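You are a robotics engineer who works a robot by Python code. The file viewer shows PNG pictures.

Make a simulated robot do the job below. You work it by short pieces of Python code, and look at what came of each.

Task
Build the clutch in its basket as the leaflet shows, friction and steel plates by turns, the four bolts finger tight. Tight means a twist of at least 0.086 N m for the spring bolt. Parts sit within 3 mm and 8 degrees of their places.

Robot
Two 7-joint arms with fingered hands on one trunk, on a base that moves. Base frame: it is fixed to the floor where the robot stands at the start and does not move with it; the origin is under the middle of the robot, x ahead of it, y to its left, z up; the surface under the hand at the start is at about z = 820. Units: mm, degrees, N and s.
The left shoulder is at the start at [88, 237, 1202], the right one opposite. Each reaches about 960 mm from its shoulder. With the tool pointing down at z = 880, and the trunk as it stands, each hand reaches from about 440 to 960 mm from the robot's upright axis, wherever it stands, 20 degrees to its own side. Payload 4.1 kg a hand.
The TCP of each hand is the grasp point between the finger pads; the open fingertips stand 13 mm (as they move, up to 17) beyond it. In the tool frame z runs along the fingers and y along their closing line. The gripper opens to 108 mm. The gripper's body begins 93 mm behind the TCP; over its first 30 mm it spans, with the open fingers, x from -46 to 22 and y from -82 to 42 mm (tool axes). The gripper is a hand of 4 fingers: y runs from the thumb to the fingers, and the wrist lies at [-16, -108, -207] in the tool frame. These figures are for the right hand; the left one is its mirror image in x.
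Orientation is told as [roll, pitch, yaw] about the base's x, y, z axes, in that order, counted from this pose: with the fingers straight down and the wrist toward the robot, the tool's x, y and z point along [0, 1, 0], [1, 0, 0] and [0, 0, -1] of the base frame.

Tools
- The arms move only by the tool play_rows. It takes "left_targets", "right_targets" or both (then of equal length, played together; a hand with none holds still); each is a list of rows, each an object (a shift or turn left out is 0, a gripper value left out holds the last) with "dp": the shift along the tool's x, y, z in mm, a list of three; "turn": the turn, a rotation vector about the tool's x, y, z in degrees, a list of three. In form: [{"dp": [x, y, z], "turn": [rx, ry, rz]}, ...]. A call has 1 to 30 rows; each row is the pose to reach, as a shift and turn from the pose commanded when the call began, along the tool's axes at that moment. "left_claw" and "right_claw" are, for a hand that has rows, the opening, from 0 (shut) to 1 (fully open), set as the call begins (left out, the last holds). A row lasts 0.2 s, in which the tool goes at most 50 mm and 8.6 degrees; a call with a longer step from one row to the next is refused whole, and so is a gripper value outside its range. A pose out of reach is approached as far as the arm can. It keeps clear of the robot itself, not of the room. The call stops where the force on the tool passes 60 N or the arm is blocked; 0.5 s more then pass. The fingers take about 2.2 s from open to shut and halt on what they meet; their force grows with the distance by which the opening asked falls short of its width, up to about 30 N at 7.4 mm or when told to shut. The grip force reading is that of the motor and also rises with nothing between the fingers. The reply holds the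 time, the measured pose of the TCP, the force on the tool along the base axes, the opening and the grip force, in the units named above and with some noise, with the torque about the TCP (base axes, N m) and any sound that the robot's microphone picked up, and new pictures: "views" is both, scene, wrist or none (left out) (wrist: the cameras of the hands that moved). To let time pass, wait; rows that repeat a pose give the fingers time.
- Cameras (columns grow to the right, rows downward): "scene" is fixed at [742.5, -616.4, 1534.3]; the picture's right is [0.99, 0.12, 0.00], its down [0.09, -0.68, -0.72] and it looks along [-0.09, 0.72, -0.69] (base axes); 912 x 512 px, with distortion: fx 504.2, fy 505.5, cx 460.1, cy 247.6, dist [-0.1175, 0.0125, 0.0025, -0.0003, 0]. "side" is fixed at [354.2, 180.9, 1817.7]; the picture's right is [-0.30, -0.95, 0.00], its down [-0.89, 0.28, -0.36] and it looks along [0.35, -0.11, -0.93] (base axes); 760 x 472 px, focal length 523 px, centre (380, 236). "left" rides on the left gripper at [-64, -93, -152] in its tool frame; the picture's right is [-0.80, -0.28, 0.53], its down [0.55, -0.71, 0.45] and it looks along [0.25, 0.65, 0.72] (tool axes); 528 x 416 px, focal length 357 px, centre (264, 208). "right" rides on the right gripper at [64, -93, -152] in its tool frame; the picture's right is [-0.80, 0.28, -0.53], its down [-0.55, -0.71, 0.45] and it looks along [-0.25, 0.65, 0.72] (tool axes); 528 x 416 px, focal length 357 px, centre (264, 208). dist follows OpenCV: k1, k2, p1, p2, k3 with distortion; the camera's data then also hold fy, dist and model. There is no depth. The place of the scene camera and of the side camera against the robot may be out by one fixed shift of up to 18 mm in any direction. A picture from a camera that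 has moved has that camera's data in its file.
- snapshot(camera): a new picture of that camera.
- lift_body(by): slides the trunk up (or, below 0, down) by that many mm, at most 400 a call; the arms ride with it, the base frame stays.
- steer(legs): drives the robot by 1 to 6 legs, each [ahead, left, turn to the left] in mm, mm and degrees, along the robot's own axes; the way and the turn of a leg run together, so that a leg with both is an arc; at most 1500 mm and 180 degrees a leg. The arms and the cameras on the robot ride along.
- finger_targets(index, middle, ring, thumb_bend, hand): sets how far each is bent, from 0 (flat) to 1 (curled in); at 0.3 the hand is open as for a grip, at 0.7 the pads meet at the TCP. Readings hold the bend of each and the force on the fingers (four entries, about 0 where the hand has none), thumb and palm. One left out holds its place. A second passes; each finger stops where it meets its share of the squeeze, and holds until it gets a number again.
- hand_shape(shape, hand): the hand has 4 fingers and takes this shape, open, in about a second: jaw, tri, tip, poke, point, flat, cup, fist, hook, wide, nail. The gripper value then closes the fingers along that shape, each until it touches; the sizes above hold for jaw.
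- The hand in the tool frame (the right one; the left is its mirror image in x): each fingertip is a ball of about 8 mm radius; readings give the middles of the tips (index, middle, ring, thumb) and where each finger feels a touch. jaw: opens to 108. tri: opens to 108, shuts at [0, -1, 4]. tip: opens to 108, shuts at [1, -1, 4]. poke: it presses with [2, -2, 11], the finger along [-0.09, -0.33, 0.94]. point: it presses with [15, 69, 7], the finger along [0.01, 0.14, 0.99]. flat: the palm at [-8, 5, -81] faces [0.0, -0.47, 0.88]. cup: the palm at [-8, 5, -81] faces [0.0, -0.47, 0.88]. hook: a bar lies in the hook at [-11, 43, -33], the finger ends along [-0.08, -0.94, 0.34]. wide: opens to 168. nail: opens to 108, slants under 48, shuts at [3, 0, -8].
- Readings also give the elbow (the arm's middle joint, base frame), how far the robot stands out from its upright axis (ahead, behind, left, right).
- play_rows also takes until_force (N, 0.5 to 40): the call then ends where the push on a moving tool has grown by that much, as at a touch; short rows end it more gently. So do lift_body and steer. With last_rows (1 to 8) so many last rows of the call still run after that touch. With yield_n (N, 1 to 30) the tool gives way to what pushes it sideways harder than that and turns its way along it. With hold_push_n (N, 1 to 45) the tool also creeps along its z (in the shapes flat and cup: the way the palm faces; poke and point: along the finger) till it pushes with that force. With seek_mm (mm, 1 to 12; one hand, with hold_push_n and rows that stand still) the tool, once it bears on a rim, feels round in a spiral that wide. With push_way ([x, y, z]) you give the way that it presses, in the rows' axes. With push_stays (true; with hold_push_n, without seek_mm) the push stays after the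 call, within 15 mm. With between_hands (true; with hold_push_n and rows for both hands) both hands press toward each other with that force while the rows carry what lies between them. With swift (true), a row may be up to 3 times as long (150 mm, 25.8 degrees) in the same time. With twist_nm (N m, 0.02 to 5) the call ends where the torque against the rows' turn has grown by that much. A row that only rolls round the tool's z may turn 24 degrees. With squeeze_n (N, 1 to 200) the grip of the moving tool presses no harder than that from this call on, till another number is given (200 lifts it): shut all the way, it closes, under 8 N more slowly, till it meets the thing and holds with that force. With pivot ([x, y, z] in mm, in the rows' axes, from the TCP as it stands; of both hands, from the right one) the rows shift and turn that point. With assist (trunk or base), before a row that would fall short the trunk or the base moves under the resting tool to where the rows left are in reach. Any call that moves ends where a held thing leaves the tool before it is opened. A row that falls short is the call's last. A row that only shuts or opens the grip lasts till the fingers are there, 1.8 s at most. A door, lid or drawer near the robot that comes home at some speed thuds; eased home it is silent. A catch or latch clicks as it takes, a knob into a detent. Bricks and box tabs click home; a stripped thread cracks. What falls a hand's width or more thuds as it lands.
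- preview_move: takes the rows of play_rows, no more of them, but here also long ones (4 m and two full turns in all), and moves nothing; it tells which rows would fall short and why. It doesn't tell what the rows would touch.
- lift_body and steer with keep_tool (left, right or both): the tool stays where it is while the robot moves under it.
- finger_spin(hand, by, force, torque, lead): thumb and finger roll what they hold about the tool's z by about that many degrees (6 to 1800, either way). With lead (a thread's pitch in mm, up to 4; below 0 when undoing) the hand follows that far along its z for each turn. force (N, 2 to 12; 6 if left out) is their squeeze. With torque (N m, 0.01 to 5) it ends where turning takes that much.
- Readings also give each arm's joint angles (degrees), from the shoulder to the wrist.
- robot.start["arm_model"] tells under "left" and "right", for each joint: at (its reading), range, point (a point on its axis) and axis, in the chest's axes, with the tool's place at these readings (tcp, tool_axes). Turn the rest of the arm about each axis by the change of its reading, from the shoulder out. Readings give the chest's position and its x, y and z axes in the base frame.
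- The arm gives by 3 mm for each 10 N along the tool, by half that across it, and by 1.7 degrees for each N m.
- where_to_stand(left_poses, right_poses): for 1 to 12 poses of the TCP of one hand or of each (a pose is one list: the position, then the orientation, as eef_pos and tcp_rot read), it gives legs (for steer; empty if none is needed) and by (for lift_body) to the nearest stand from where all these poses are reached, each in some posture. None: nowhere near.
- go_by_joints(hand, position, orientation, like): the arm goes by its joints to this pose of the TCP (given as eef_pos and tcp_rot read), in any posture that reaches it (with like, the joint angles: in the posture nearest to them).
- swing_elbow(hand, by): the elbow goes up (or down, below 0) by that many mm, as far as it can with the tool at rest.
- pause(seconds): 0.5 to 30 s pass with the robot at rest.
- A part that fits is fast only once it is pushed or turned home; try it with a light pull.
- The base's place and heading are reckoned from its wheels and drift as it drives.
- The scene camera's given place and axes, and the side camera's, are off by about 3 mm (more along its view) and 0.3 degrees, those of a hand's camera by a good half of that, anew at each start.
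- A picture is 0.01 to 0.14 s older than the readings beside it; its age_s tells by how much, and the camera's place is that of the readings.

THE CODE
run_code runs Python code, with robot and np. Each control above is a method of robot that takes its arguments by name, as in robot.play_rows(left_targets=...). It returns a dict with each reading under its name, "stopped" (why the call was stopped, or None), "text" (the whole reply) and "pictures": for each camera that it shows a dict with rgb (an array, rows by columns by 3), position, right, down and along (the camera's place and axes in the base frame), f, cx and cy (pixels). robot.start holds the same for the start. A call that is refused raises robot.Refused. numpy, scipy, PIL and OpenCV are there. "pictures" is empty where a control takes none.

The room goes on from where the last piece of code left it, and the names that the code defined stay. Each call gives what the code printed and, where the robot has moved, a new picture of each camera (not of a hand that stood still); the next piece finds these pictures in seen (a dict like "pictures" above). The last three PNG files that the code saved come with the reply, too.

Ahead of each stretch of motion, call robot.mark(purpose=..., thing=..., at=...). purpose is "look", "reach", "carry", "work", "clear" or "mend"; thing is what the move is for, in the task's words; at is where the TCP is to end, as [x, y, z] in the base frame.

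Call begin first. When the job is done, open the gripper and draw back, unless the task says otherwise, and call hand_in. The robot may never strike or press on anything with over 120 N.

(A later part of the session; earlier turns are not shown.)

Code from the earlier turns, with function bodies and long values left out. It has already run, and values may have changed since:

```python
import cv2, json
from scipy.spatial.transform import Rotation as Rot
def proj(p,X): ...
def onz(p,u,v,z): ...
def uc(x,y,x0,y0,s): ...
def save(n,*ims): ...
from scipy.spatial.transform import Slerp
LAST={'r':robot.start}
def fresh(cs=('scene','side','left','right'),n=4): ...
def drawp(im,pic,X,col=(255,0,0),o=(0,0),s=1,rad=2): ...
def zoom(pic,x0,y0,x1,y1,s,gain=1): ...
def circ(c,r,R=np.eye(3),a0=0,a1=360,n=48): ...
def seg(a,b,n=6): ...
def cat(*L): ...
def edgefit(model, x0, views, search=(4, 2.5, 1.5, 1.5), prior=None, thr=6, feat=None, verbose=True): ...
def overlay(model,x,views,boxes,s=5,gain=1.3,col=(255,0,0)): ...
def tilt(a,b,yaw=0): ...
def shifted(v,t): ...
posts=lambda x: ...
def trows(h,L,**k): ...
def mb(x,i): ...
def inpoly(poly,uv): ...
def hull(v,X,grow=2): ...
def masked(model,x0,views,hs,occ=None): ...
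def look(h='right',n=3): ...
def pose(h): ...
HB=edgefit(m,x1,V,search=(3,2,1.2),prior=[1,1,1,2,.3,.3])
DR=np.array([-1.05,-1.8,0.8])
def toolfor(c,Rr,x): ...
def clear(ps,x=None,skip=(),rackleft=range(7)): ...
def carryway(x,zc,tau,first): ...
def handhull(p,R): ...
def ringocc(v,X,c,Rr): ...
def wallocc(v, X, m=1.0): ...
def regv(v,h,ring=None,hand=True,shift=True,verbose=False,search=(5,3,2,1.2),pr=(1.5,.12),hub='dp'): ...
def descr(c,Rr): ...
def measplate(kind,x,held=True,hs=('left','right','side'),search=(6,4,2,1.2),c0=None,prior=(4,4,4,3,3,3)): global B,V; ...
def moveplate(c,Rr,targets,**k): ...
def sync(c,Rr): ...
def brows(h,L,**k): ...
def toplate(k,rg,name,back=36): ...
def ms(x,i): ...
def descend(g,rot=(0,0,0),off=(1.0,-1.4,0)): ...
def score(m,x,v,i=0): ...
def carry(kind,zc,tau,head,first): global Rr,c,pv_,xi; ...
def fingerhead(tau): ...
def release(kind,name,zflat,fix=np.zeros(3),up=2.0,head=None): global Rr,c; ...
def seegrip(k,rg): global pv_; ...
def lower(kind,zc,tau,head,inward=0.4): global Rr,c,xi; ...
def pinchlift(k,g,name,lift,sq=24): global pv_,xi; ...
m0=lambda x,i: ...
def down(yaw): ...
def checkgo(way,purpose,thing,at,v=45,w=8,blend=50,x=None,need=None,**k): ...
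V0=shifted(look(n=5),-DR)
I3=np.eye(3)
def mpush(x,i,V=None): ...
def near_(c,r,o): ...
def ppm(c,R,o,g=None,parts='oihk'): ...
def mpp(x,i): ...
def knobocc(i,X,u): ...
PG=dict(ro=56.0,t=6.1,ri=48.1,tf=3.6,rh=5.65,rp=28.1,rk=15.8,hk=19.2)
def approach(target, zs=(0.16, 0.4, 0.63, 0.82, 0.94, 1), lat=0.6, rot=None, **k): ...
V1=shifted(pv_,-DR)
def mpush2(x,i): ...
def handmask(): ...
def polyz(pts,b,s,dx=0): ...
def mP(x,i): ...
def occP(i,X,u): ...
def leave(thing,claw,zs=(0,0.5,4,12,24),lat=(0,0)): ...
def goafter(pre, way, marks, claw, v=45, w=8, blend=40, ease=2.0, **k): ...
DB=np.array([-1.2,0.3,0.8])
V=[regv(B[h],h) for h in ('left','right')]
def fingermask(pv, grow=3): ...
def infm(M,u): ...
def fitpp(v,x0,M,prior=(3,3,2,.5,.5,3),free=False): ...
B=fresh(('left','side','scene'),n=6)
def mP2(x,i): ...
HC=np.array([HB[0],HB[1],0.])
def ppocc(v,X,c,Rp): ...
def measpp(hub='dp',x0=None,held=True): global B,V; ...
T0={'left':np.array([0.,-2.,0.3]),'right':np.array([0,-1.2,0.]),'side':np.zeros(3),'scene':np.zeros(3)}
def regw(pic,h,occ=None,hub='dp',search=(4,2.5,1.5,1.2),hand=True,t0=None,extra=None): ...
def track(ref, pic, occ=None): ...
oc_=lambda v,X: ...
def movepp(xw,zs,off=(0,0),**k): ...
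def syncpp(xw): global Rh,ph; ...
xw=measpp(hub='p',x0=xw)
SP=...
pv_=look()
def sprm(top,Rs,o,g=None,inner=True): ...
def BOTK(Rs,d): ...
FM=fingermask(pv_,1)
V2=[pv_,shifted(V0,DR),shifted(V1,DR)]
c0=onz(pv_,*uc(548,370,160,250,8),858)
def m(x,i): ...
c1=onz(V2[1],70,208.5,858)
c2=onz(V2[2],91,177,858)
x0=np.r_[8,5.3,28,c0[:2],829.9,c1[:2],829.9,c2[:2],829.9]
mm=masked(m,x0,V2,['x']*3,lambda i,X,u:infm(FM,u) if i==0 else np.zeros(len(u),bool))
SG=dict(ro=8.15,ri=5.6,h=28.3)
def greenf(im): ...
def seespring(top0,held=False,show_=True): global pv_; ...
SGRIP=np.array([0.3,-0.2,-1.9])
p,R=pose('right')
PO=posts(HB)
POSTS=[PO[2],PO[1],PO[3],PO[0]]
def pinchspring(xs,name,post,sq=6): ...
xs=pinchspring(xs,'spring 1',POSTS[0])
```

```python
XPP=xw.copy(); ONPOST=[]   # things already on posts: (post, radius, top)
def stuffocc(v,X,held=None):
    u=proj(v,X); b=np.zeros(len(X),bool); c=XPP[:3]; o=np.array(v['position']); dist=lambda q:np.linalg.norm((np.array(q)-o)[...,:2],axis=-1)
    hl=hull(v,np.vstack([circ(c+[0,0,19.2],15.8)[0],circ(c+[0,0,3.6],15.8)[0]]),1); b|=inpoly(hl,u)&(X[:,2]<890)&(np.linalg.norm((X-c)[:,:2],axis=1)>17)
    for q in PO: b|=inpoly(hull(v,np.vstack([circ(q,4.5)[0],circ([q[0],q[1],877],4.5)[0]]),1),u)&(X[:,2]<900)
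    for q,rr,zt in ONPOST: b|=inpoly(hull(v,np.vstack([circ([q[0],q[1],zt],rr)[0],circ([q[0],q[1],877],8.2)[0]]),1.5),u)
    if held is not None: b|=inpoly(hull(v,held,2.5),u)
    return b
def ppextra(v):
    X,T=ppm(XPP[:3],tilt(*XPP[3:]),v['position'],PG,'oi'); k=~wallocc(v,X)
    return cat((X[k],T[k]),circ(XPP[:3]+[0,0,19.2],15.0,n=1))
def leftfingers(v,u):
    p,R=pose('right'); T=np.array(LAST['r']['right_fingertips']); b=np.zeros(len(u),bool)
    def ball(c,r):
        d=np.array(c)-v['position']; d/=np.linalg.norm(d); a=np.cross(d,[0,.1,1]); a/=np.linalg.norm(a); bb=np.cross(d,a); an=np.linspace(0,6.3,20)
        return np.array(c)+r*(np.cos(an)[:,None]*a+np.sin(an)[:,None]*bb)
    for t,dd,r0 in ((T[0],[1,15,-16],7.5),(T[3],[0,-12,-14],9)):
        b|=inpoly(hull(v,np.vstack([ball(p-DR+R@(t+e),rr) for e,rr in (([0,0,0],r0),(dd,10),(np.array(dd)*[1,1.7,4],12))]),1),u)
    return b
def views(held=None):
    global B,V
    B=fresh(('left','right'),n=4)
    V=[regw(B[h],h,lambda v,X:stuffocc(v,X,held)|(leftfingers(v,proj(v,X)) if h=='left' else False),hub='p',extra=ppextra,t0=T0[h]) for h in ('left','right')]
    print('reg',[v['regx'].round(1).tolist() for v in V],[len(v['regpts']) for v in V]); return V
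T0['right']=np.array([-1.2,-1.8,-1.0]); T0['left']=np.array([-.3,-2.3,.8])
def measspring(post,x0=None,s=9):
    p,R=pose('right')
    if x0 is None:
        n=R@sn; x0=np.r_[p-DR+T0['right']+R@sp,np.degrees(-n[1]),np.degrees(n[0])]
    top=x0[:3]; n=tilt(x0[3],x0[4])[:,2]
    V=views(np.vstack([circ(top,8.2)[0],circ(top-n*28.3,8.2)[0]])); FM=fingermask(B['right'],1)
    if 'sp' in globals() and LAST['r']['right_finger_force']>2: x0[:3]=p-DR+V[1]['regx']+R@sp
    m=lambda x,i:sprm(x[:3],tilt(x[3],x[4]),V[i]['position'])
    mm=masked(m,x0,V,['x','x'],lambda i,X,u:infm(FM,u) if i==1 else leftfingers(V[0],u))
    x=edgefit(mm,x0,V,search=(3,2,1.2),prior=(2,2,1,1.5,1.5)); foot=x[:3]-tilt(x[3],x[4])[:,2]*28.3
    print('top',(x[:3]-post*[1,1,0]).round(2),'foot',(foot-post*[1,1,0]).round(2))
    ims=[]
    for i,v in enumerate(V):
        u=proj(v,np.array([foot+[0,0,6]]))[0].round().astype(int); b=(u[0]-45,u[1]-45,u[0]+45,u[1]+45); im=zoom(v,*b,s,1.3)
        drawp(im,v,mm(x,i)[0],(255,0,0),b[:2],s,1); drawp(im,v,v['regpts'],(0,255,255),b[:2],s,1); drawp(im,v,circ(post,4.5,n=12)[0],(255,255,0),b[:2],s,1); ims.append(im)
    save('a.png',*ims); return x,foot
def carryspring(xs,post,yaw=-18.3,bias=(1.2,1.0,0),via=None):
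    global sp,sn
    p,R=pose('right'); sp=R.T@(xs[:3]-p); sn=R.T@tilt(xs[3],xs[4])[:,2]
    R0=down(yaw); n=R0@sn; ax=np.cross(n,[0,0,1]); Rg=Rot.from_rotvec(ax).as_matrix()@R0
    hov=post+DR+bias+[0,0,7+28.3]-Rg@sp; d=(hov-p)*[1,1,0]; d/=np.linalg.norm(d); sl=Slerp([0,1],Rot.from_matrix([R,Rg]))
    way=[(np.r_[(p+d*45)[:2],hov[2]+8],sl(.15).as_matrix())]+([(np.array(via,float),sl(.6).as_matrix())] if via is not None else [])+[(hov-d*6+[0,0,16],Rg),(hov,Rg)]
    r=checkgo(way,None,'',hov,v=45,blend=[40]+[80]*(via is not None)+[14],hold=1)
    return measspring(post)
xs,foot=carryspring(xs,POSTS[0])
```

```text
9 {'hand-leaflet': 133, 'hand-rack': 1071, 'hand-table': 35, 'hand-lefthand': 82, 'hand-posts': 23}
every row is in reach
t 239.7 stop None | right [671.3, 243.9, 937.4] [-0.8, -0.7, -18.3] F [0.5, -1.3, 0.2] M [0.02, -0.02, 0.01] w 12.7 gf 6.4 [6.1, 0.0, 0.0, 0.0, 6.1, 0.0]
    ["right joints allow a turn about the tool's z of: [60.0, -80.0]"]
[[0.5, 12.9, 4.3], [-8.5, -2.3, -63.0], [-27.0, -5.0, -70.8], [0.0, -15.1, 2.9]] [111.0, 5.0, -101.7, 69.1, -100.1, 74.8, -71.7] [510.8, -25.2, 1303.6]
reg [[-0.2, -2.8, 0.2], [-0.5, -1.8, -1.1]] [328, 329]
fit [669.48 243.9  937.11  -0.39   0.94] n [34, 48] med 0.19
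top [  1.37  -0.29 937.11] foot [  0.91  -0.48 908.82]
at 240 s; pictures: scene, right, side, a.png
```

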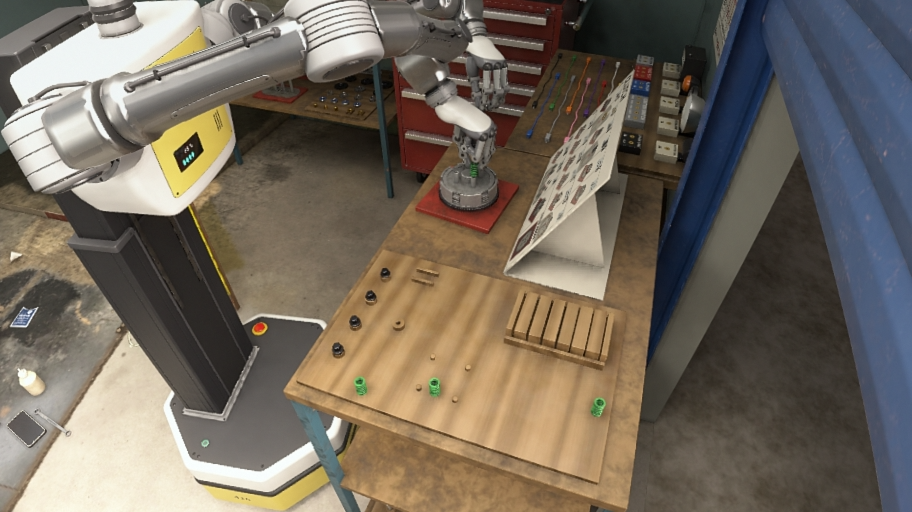

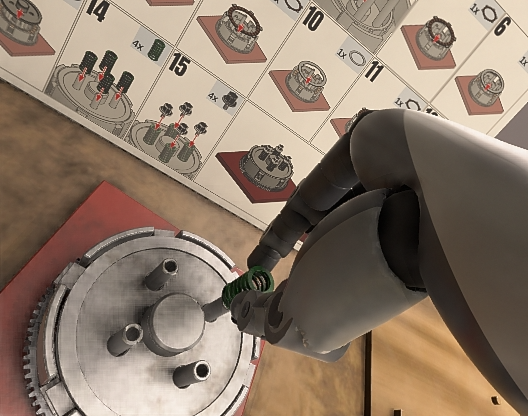

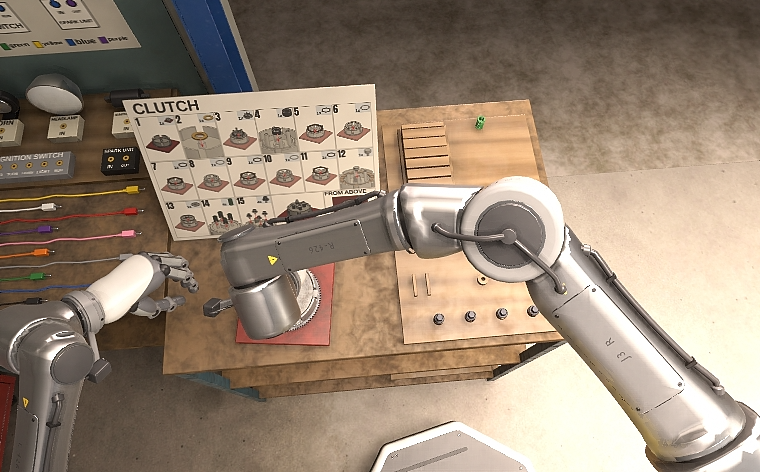

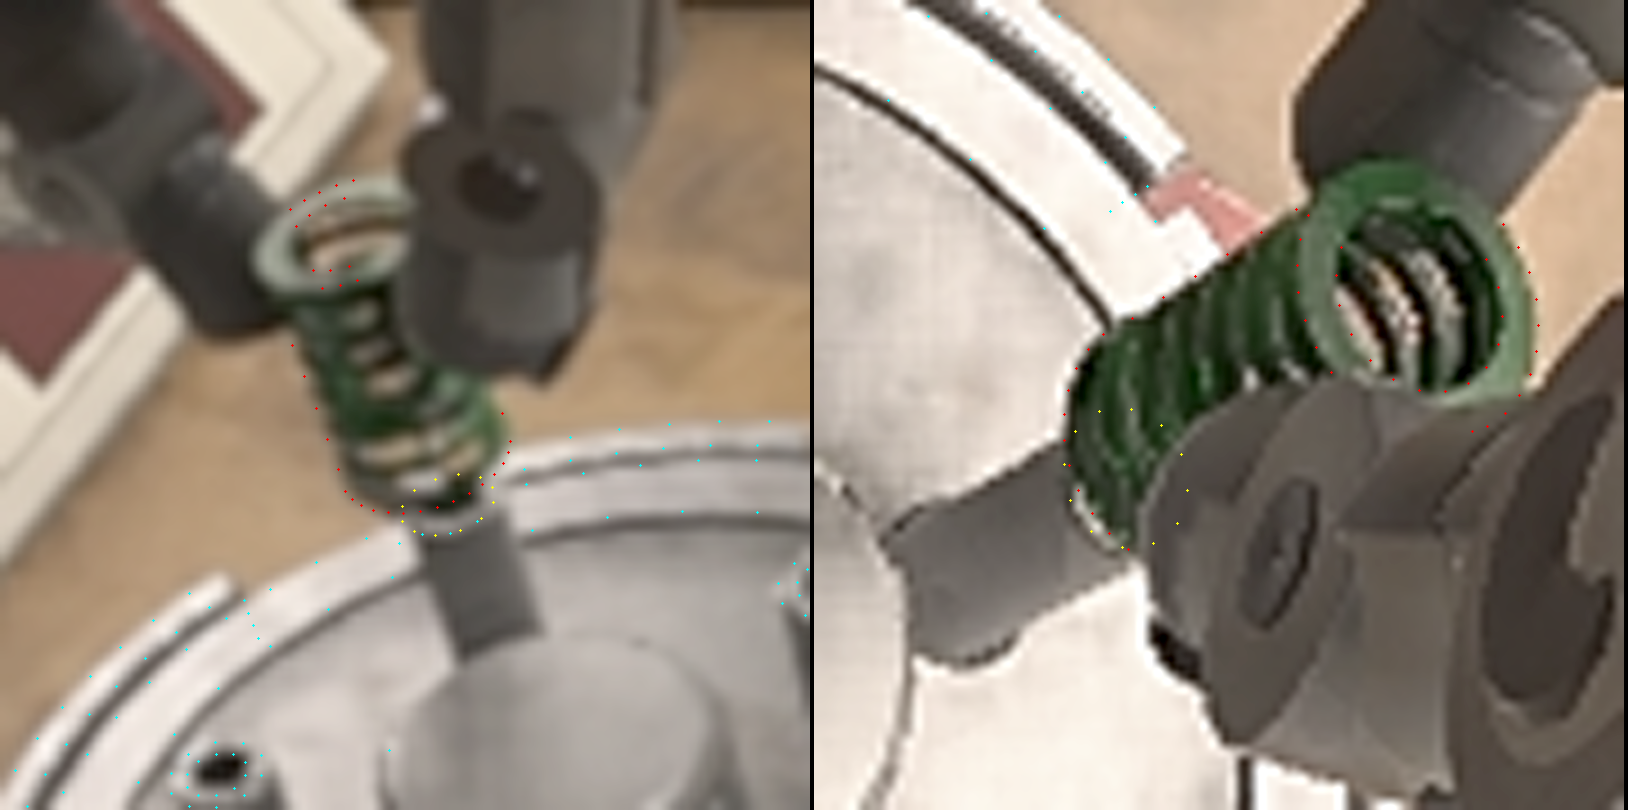

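```python
def postfit(V,k,q,ztop=900,zbot=884,top=False):
    def m(x,i):
        c=np.array([x[0],x[1],ztop]); o=V[i]['position']; d=(o-c)*[1,1,0]; d/=np.linalg.norm(d); s_=np.cross([0,0,1],d)*4.5
        L=[seg(c+s_,c+s_-[0,0,ztop-zbot],8),seg(c-s_,c-s_-[0,0,ztop-zbot],8)]
        if top: L+=[circ([x[0],x[1],902.9],2.9,n=12),circ([x[0],x[1],902.9],4.5,n=12)]
        return cat(*L)
    out=[]
    for i in range(len(V)):
        x=edgefit(lambda x,j:m(x,i),q[:2],[V[i]],search=(2.5,1.5,1.2),prior=(1.5,1.5),verbose=False); out.append((x-q[:2]).round(2).tolist())
    x=edgefit(m,q[:2],V,search=(2.5,1.5,1.2),prior=(1.5,1.5),verbose=False); print(k,out,(x-q[:2]).round(2)); return x
for k,q in enumerate(POSTS): postfit(V,k,q,ztop=897 if k==0 else 900,top=k>0)
ims=[]
for v in V:
    u=proj(v,np.array([HC+[0,0,893]]))[0].round().astype(int); b=(u[0]-62,u[1]-70,u[0]+62,min(u[1]+62,416)); im=zoom(v,*b,6.5,1.0)
    for q in PO: drawp(im,v,cat(circ(q,4.5,n=14),circ(q,2.9,n=10),circ(q-[0,0,25.5],5.65,n=14))[0],(255,0,0),b[:2],6.5,1)
    ims.append(im)
save('a.png',*ims)
```

```text
0 [[-0.61, 0.18], [-9.78, 13.51]] [-1.06  1.05]
1 [[-0.03, -0.39], [-0.08, 0.29]] [-0.2   0.18]
2 [[-0.39, -0.32], [-0.27, -0.04]] [-0.41 -0.3 ]
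3 [[-0.32, -0.62], [0.17, -0.18]] [ 0.16 -0.28]
at 240 s; pictures: a.png
```

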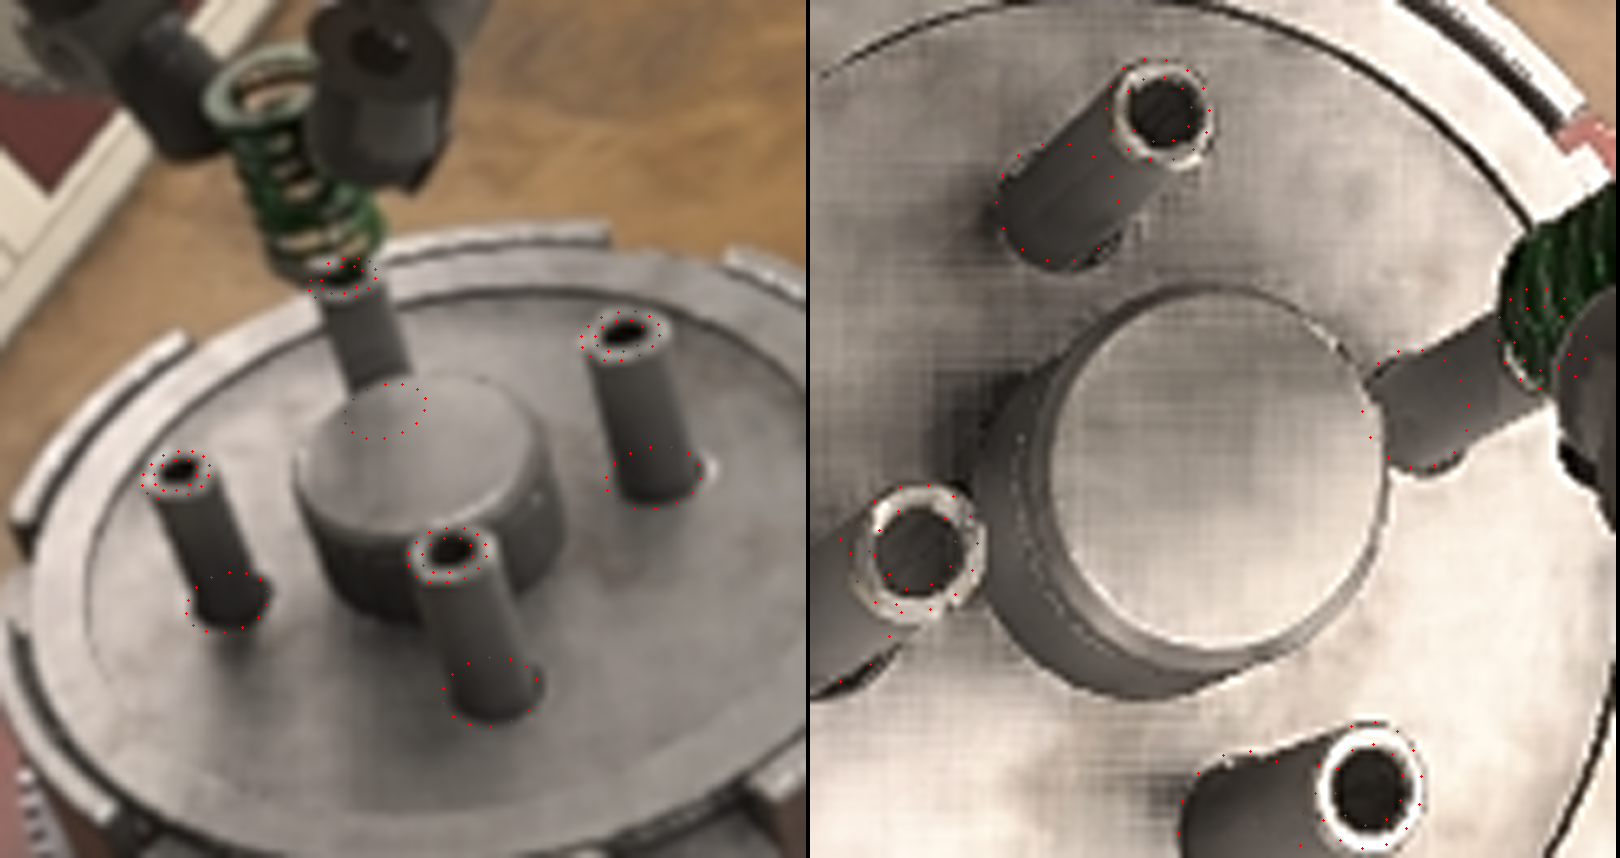

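```python
POSTS=[POSTS[0]+[-.45,.1,0],POSTS[1]+[-.1,0,0],POSTS[2]+[-.3,-.15,0],POSTS[3]+[0,-.25,0]]
def lowerspring(xs,foot,post,drift=(0.2,0.0)):
    global sp,sn
    p,R=pose('right'); top=xs[:3]; d1=(post-foot)[:2]-drift; d2=(post-top)[:2]-drift; L=[]
    for z_ in (foot[2]-1.2,905,902,898,893,888,883.5,880,878,876.5,875.3):
        f=np.clip((902-z_)/24,0,1); dd=d1*(1-f)+d2*f; L.append([dd[0],dd[1],z_-foot[2]])
    r=brows('right',L,until_force=2.2); p2,R2=pose('right'); print('moved',(p2-p).round(2))
    return measspring(post,x0=np.r_[top+p2-p,0,0])
xs,foot=lowerspring(xs,foot,POSTS[0])
```

```text
t 242.5 stop stopped in row 11 (right hand): the force on the tool changed by as much as was asked; the commanded pose now lies on the row's line, as far along as the tool got | right [667.7, 244.2, 904.7] [-0.7, -0.8, -18.2] F [0.8, 0.4, 0.7] M [-0.03, -0.03, 0.01] w 12.6 gf 6.4 [6.3, 0.0, 0.0, 0.0, 6.3, 0.0]
    ["right joints allow a turn about the tool's z of: [60.0, -80.0]", "stopped in row 11 (right hand): the force on the tool changed by as much as was asked; the commanded pose now lies on the row's line, as far along as the tool got"]
moved [ -2.42  -0.02 -32.46]
reg [[-0.3, -2.7, 0.2], [-1.7, -1.8, -0.8]] [293, 317]
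fit [667.11 243.55 905.36  -0.63  -0.26] n [19, 32] med 0.2
top [ -0.55  -0.74 905.36] foot [ -0.42  -1.05 877.06]
at 243 s; pictures: scene, right, side, a.png
```

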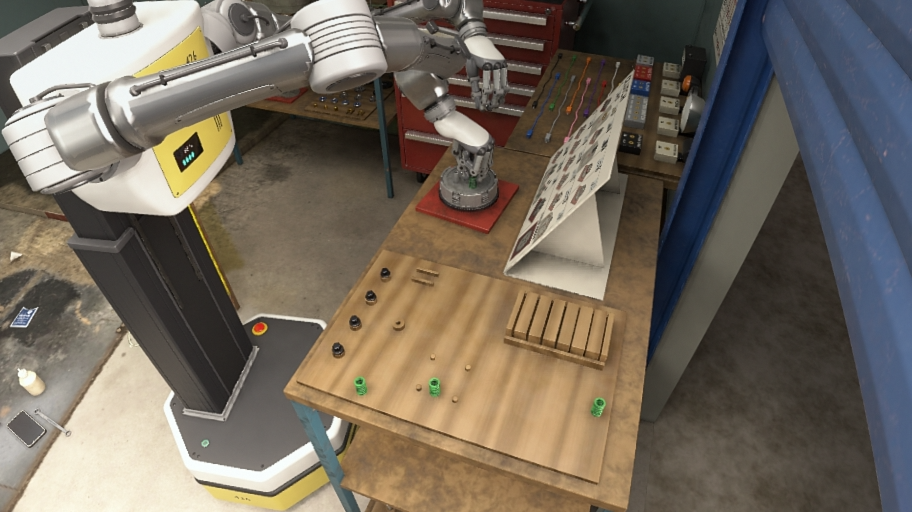

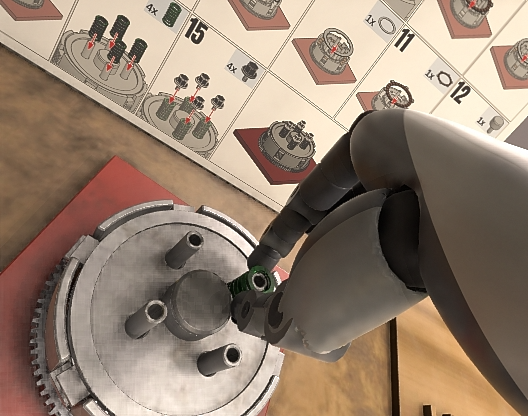

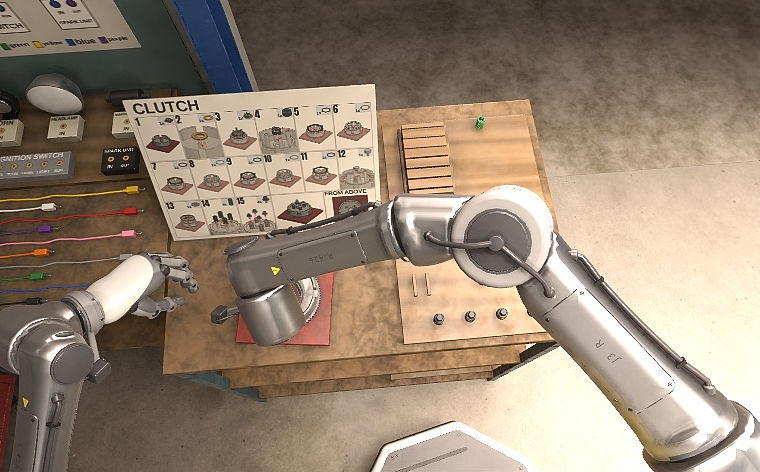

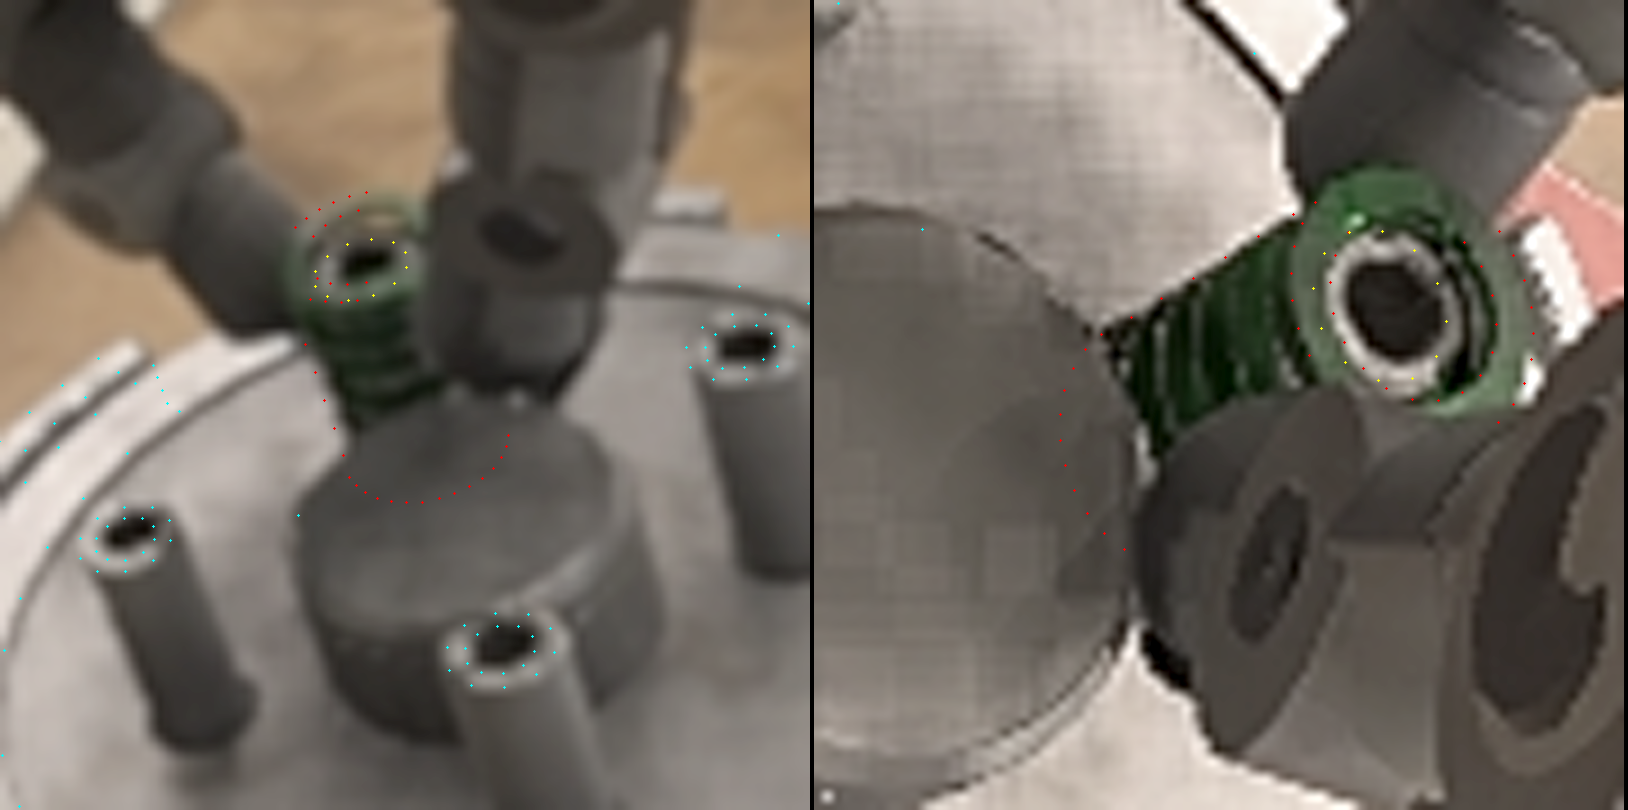

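```python
def tospring(key,name,yaw=-18.3,via=None,claw=0.26):
    Rg=down(yaw); pg=SP[key]+[0,0,.6]+DB-Rg@SGRIP; hov=pg+[0,0,35]; p,R=pose('right'); d=(hov-p)*[1,1,0]; d/=np.linalg.norm(d); sl=Slerp([0,1],Rot.from_matrix([R,Rg]))
    way=[(p+d*25+[0,0,14],sl(.08).as_matrix())]+([(np.array(via,float),sl(.5).as_matrix())] if via is not None else [])+[(hov-d*45+[0,0,22],Rg),(hov,Rg)]
    r=checkgo(way,'reach',name,pg,blend=[22]+[80]*(via is not None)+[40],claw=claw)
    return seespring(SP[key]+[0,0,.6]+DB)
r=leave('spring 1',0.22,zs=(0,0.5,5,15,29)); ONPOST.append((POSTS[0],8.2,905.6))
S=fresh(('side','scene'),n=4)
def greenblobs(v):
    g=v['rgb'].astype(float); G=((g[...,1]>1.25*g[...,0])&(g[...,1]>1.25*g[...,2])&(g[...,1]>40)).astype(np.uint8); n,lab,st,ce=cv2.connectedComponentsWithStats(G); return [ce[i] for i in range(1,n) if st[i,4]>25]
for k in 'BCA':
    for cn in S:
        u=proj(S[cn],np.array([SP[k]-[0,0,13]]))[0]; bl=greenblobs(S[cn]); b=min(bl,key=lambda b:np.linalg.norm(b-u))
        if np.linalg.norm(b-u)<12: print(k,cn,onz(S[cn],*b,844.5).round(1))
xs=tospring('B','spring 2')
```

```text
t 245.2 stop None | right [667.4, 243.3, 934.5] [-0.7, -0.8, -18.2] F [-0.5, -1.5, -0.2] M [-0.01, 0.02, 0.01] w 22.3 gf 0.0 [0.1, 0.0, 0.1, 0.0, 0.0, 0.1]
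    ["right joints allow a turn about the tool's z of: [60.0, -80.0]"]
B scene [ 657.2 -221.4  844.5]
C scene [ 544.1 -233.8  844.5]
A side [ 903.1 -226.7  844.5]
A scene [ 904.5 -227.6  844.5]
13 {'hand-leaflet': 93, 'hand-rack': 1113, 'hand-table': 23, 'hand-lefthand': 97, 'hand-posts': 28}
every row is in reach
t 248.9 stop None | right [659.1, -221.3, 889.3] [0.1, -0.4, -18.1] F [-0.4, -0.6, 0.3] M [0.0, -0.03, 0.0] w 29.0 gf 0.0 [0.1, 0.0, 0.1, 0.0, 0.1, 0.0]
    ["right joints allow a turn about the tool's z of: [310.0, -50.0]"]
[[0.6, 20.9, 4.4], [-8.6, -4.5, -51.4], [-26.7, -8.0, -60.3], [-1.0, -21.5, 3.4]] [105.4, 64.1, -124.1, 114.8, -128.9, 52.2, -70.5] [442.8, -401.8, 1342.9]
fit [ 656.62 -220.02  857.96   -0.01   -0.01] n [63] med 0.15
top in tool [ 0.51 -2.66 31.27]
at 249 s; pictures: scene, right, side, a.png
```

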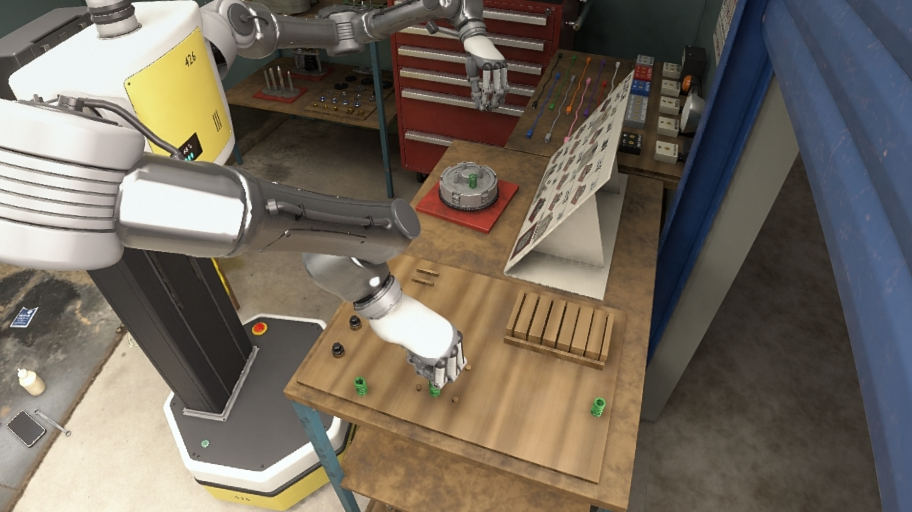

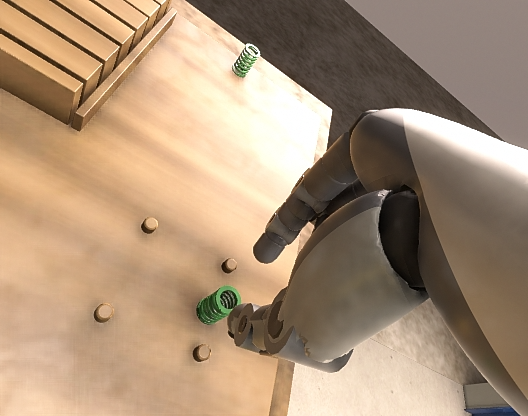

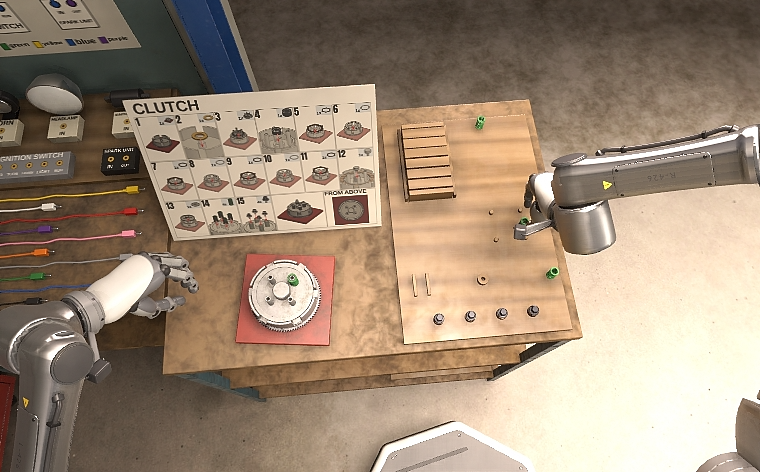

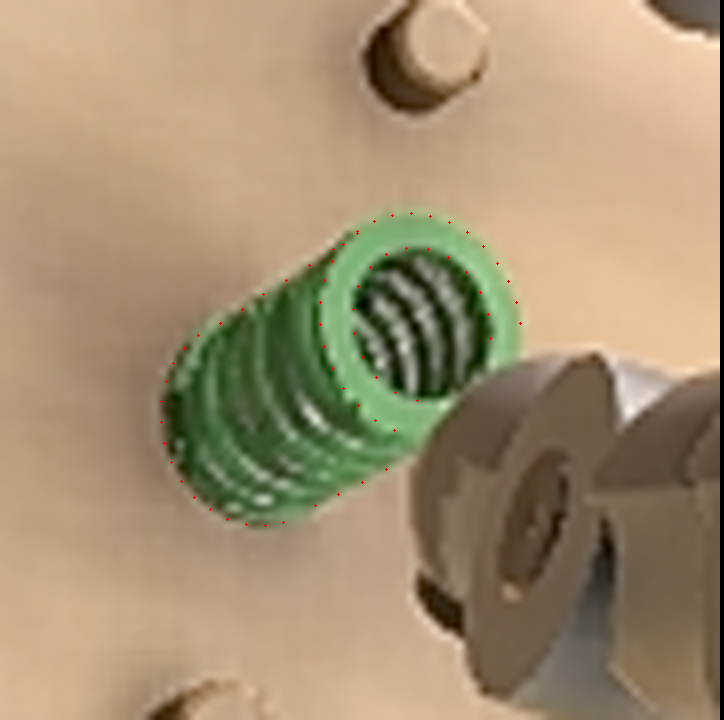

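```python
SGRIP=np.array([0.2,-0.6,-1.9])
def takespring(xs,name,post):
    p,R=pose('right'); r=approach(xs[:3]-R@SGRIP); xs=seespring(xs[:3]); p,R=pose('right')
    assert np.abs(R.T@(xs[:3]-p)-SGRIP).max()<3
    return pinchspring(xs,name,post)
xs=takespring(xs,'spring 2',POSTS[1])
```

```text
t 250.4 stop None | right [656.4, -220.4, 857.9] [0.0, -0.3, -18.1] F [0.7, -0.5, 0.8] M [0.0, 0.02, -0.04] w 29.0 gf 0.0 [0.0, 0.0, 0.0, 0.0, 0.0, 0.1]
    ["right joints allow a turn about the tool's z of: [310.0, -100.0]"]
fit [ 656.4  -221.33  857.6    -0.     -0.01] n [73] med 0.12
top in tool [-0.11  0.59  0.16]
d [-0.31  1.19  2.5 ]
t 251.5 stop None | right [657.0, -220.7, 855.1] [0.0, -0.3, -18.1] F [0.4, 0.1, -0.3] M [0.0, -0.01, -0.01] w 15.9 gf 5.7 [4.5, 0.0, 0.0, 0.2, 4.5, 0.0]
    ["right joints allow a turn about the tool's z of: [310.0, -100.0]"]
[[1.2, 12.4, 3.8], [-8.0, -4.6, -53.4], [-25.9, -7.9, -62.4], [0.2, -15.0, 2.2]]
t 252.8 stop None | right [657.7, -220.3, 891.6] [0.0, -0.3, -18.1] F [-0.2, -0.2, -0.4] M [0.01, -0.02, 0.0] w 13.3 gf 6.2 [5.0, 0.0, 0.0, 0.1, 5.1, 0.0]
    ["right joints allow a turn about the tool's z of: [300.0, -50.0]"]
fit [ 657.45 -220.36  892.19    0.25    0.62] n [46] med 0.09
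top in tool [-0.09 -0.36 -1.19]
at 253 s; pictures: scene, right, side, a.png
```

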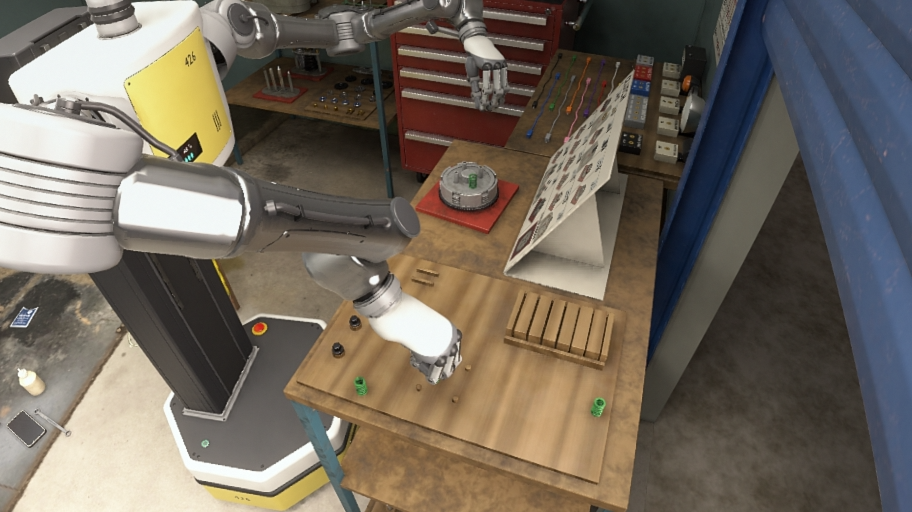

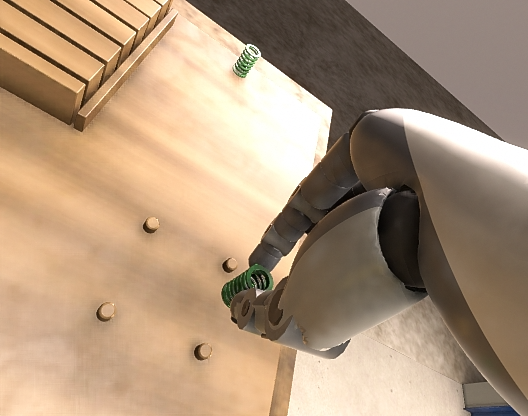

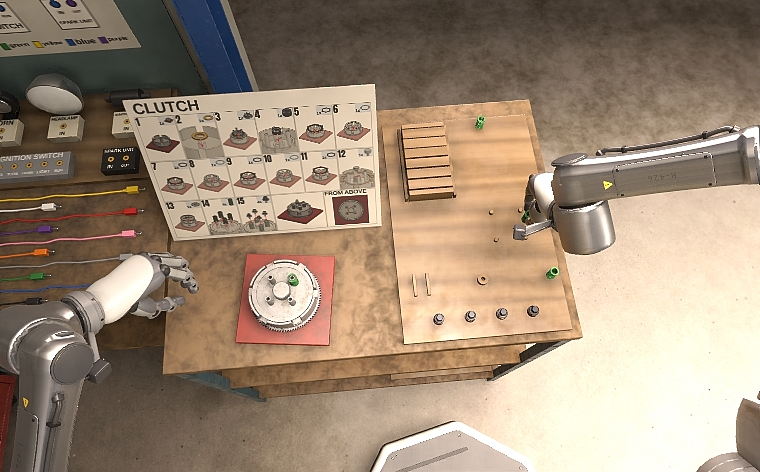

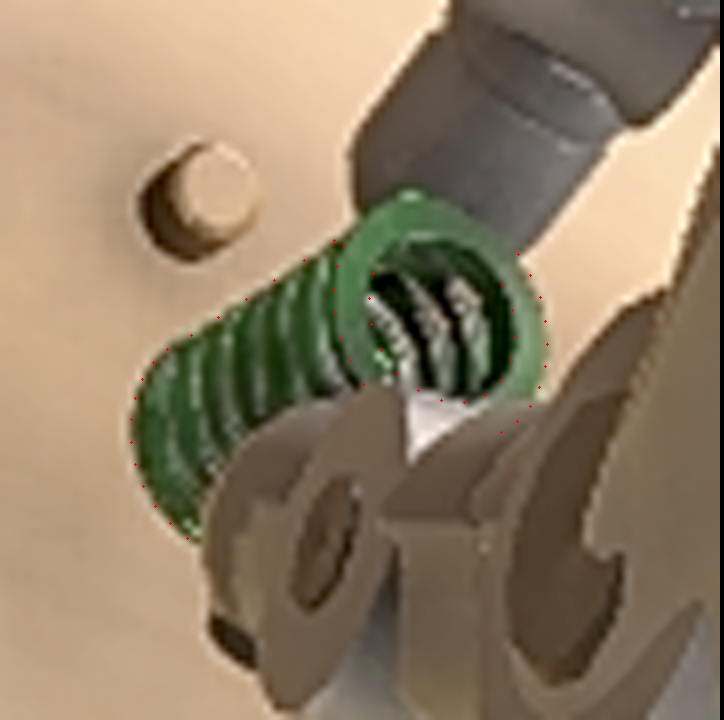

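```python
xs,foot=carryspring(xs,POSTS[1],bias=(0.8,1.4,0))
```

```text
14 {'hand-leaflet': 115, 'hand-rack': 1120, 'hand-table': 35, 'hand-lefthand': 95, 'hand-posts': 24}
every row is in reach
t 257.0 stop None | right [630.2, 257.1, 939.1] [0.2, -0.5, -18.4] F [-0.6, 0.1, 0.5] M [0.03, 0.0, 0.05] w 12.3 gf 6.0 [4.9, 0.0, 0.1, 0.0, 4.7, 0.0]
    ["right joints allow a turn about the tool's z of: [60.0, -80.0]"]
[[1.2, 12.4, 3.8], [-9.1, -1.5, -63.2], [-27.0, -5.0, -70.7], [0.2, -15.0, 2.2]] [113.0, 3.9, -100.7, 74.1, -99.8, 76.3, -65.6] [504.9, -16.6, 1313.3]
reg [[-0.3, -2.7, 0.1], [-1.2, -1.2, -0.1]] [277, 269]
fit [630.7  257.54 938.58  -0.58  -0.17] n [35, 43] med 0.2
top [  0.41   0.86 938.58] foot [  0.49   0.57 910.29]
at 257 s; pictures: scene, right, side, a.png
```

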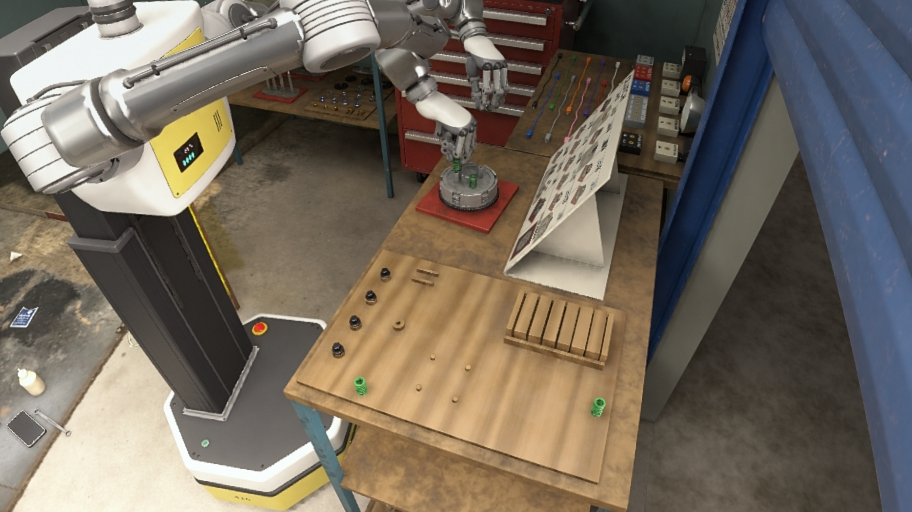

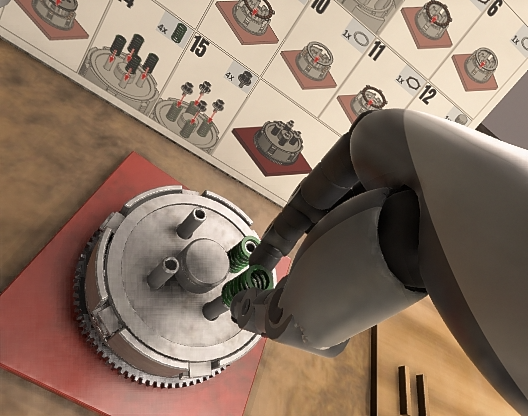

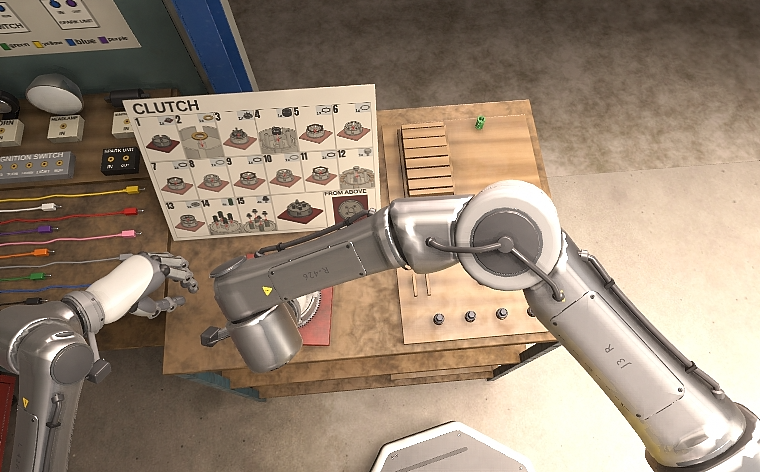

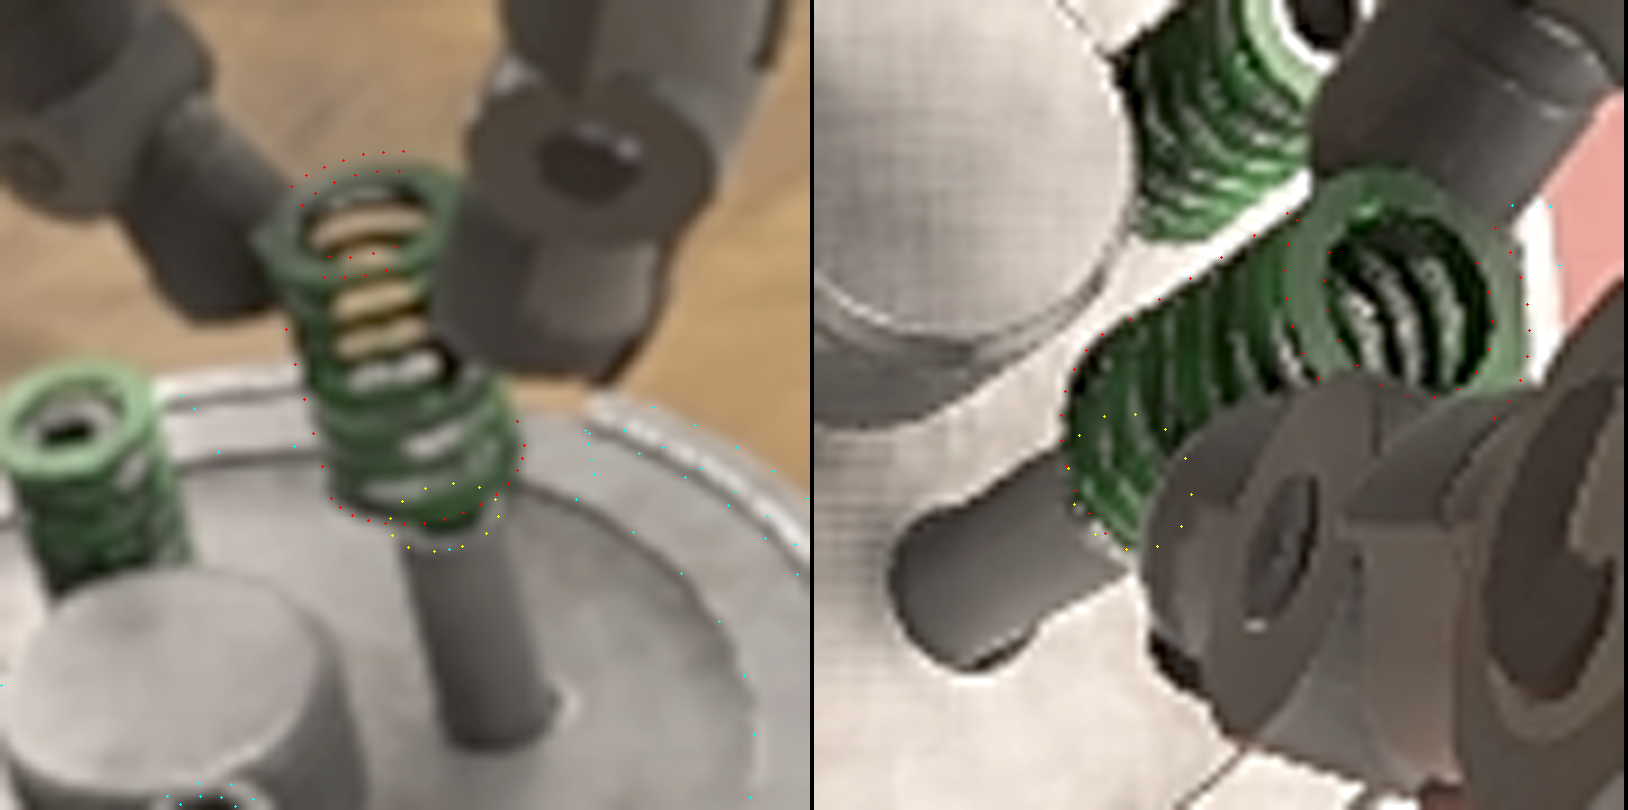

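```python
post=POSTS[1]; FM=fingermask(B['right'],1)
def m(x,i): return sprm(x[:3],tilt(x[3],x[4]),V[i]['position'],dict(ro=8.15,ri=5.6,h=x[5]))
for dz in (0,-2):
    o=V[1]['position']; d=(xs[:3]-o); d/=-d[2]; x0=np.r_[xs[:3]-d*dz,0,0,28.3]
    mm=masked(m,x0,V,['x','x'],lambda i,X,u:infm(FM,u) if i==1 else leftfingers(V[0],u))
    x=edgefit(mm,x0,V,search=(2,1.5,1.2),prior=(3,3,3,4,4,1.5),feat=greenf); ft=x[:3]-tilt(x[3],x[4])[:,2]*x[5]; print((x[:3]-post*[1,1,0]).round(2),(ft-post*[1,1,0]).round(2),[round(score(mm,x,V[i],i),1) for i in (0,1)])
ims=[]
for i,v in enumerate(V):
    u=proj(v,np.array([foot+[0,0,10]]))[0].round().astype(int); b=(u[0]-30,u[1]-34,u[0]+30,u[1]+34); im=zoom(v,*b,13,1.3)
    drawp(im,v,mm(x,i)[0],(255,0,0),b[:2],13,2); drawp(im,v,cat(circ(post,4.5,n=12),circ(post-[0,0,15],4.5,n=12))[0],(255,255,0),b[:2],13,2); ims.append(im)
save('a.png',*ims)
S=fresh(('scene',),n=8); vs=regw(S['scene'],'scene',lambda v,X:stuffocc(v,X),hub='',extra=ppextra); print(vs['regx'])
u=proj(vs,np.array([foot]))[0].round().astype(int); b=(u[0]-22,u[1]-22,u[0]+22,u[1]+22); im=zoom(vs,*b,18,1.3)
drawp(im,vs,sprm(x[:3],tilt(x[3],x[4]),vs['position'],inner=False)[0],(255,0,0),b[:2],18,2); drawp(im,vs,circ(post,4.5,n=12)[0],(255,255,0),b[:2],18,2); save('b.png',im)
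```

```text
fit [630.46 257.83 939.06  -0.95  -0.56  28.58] n [35, 41] med 0.11
[  0.17   1.15 939.06] [  0.45   0.67 910.48] [np.float64(33.3), np.float64(33.8)]
fit [630.9  257.31 938.12  -0.28   0.18  27.98] n [37, 41] med 0.18
[  0.61   0.62 938.12] [  0.52   0.49 910.14] [np.float64(36.0), np.float64(35.2)]
[-0.21045565  6.21145764 -4.51290364]
at 257 s; pictures: a.png, b.png
```

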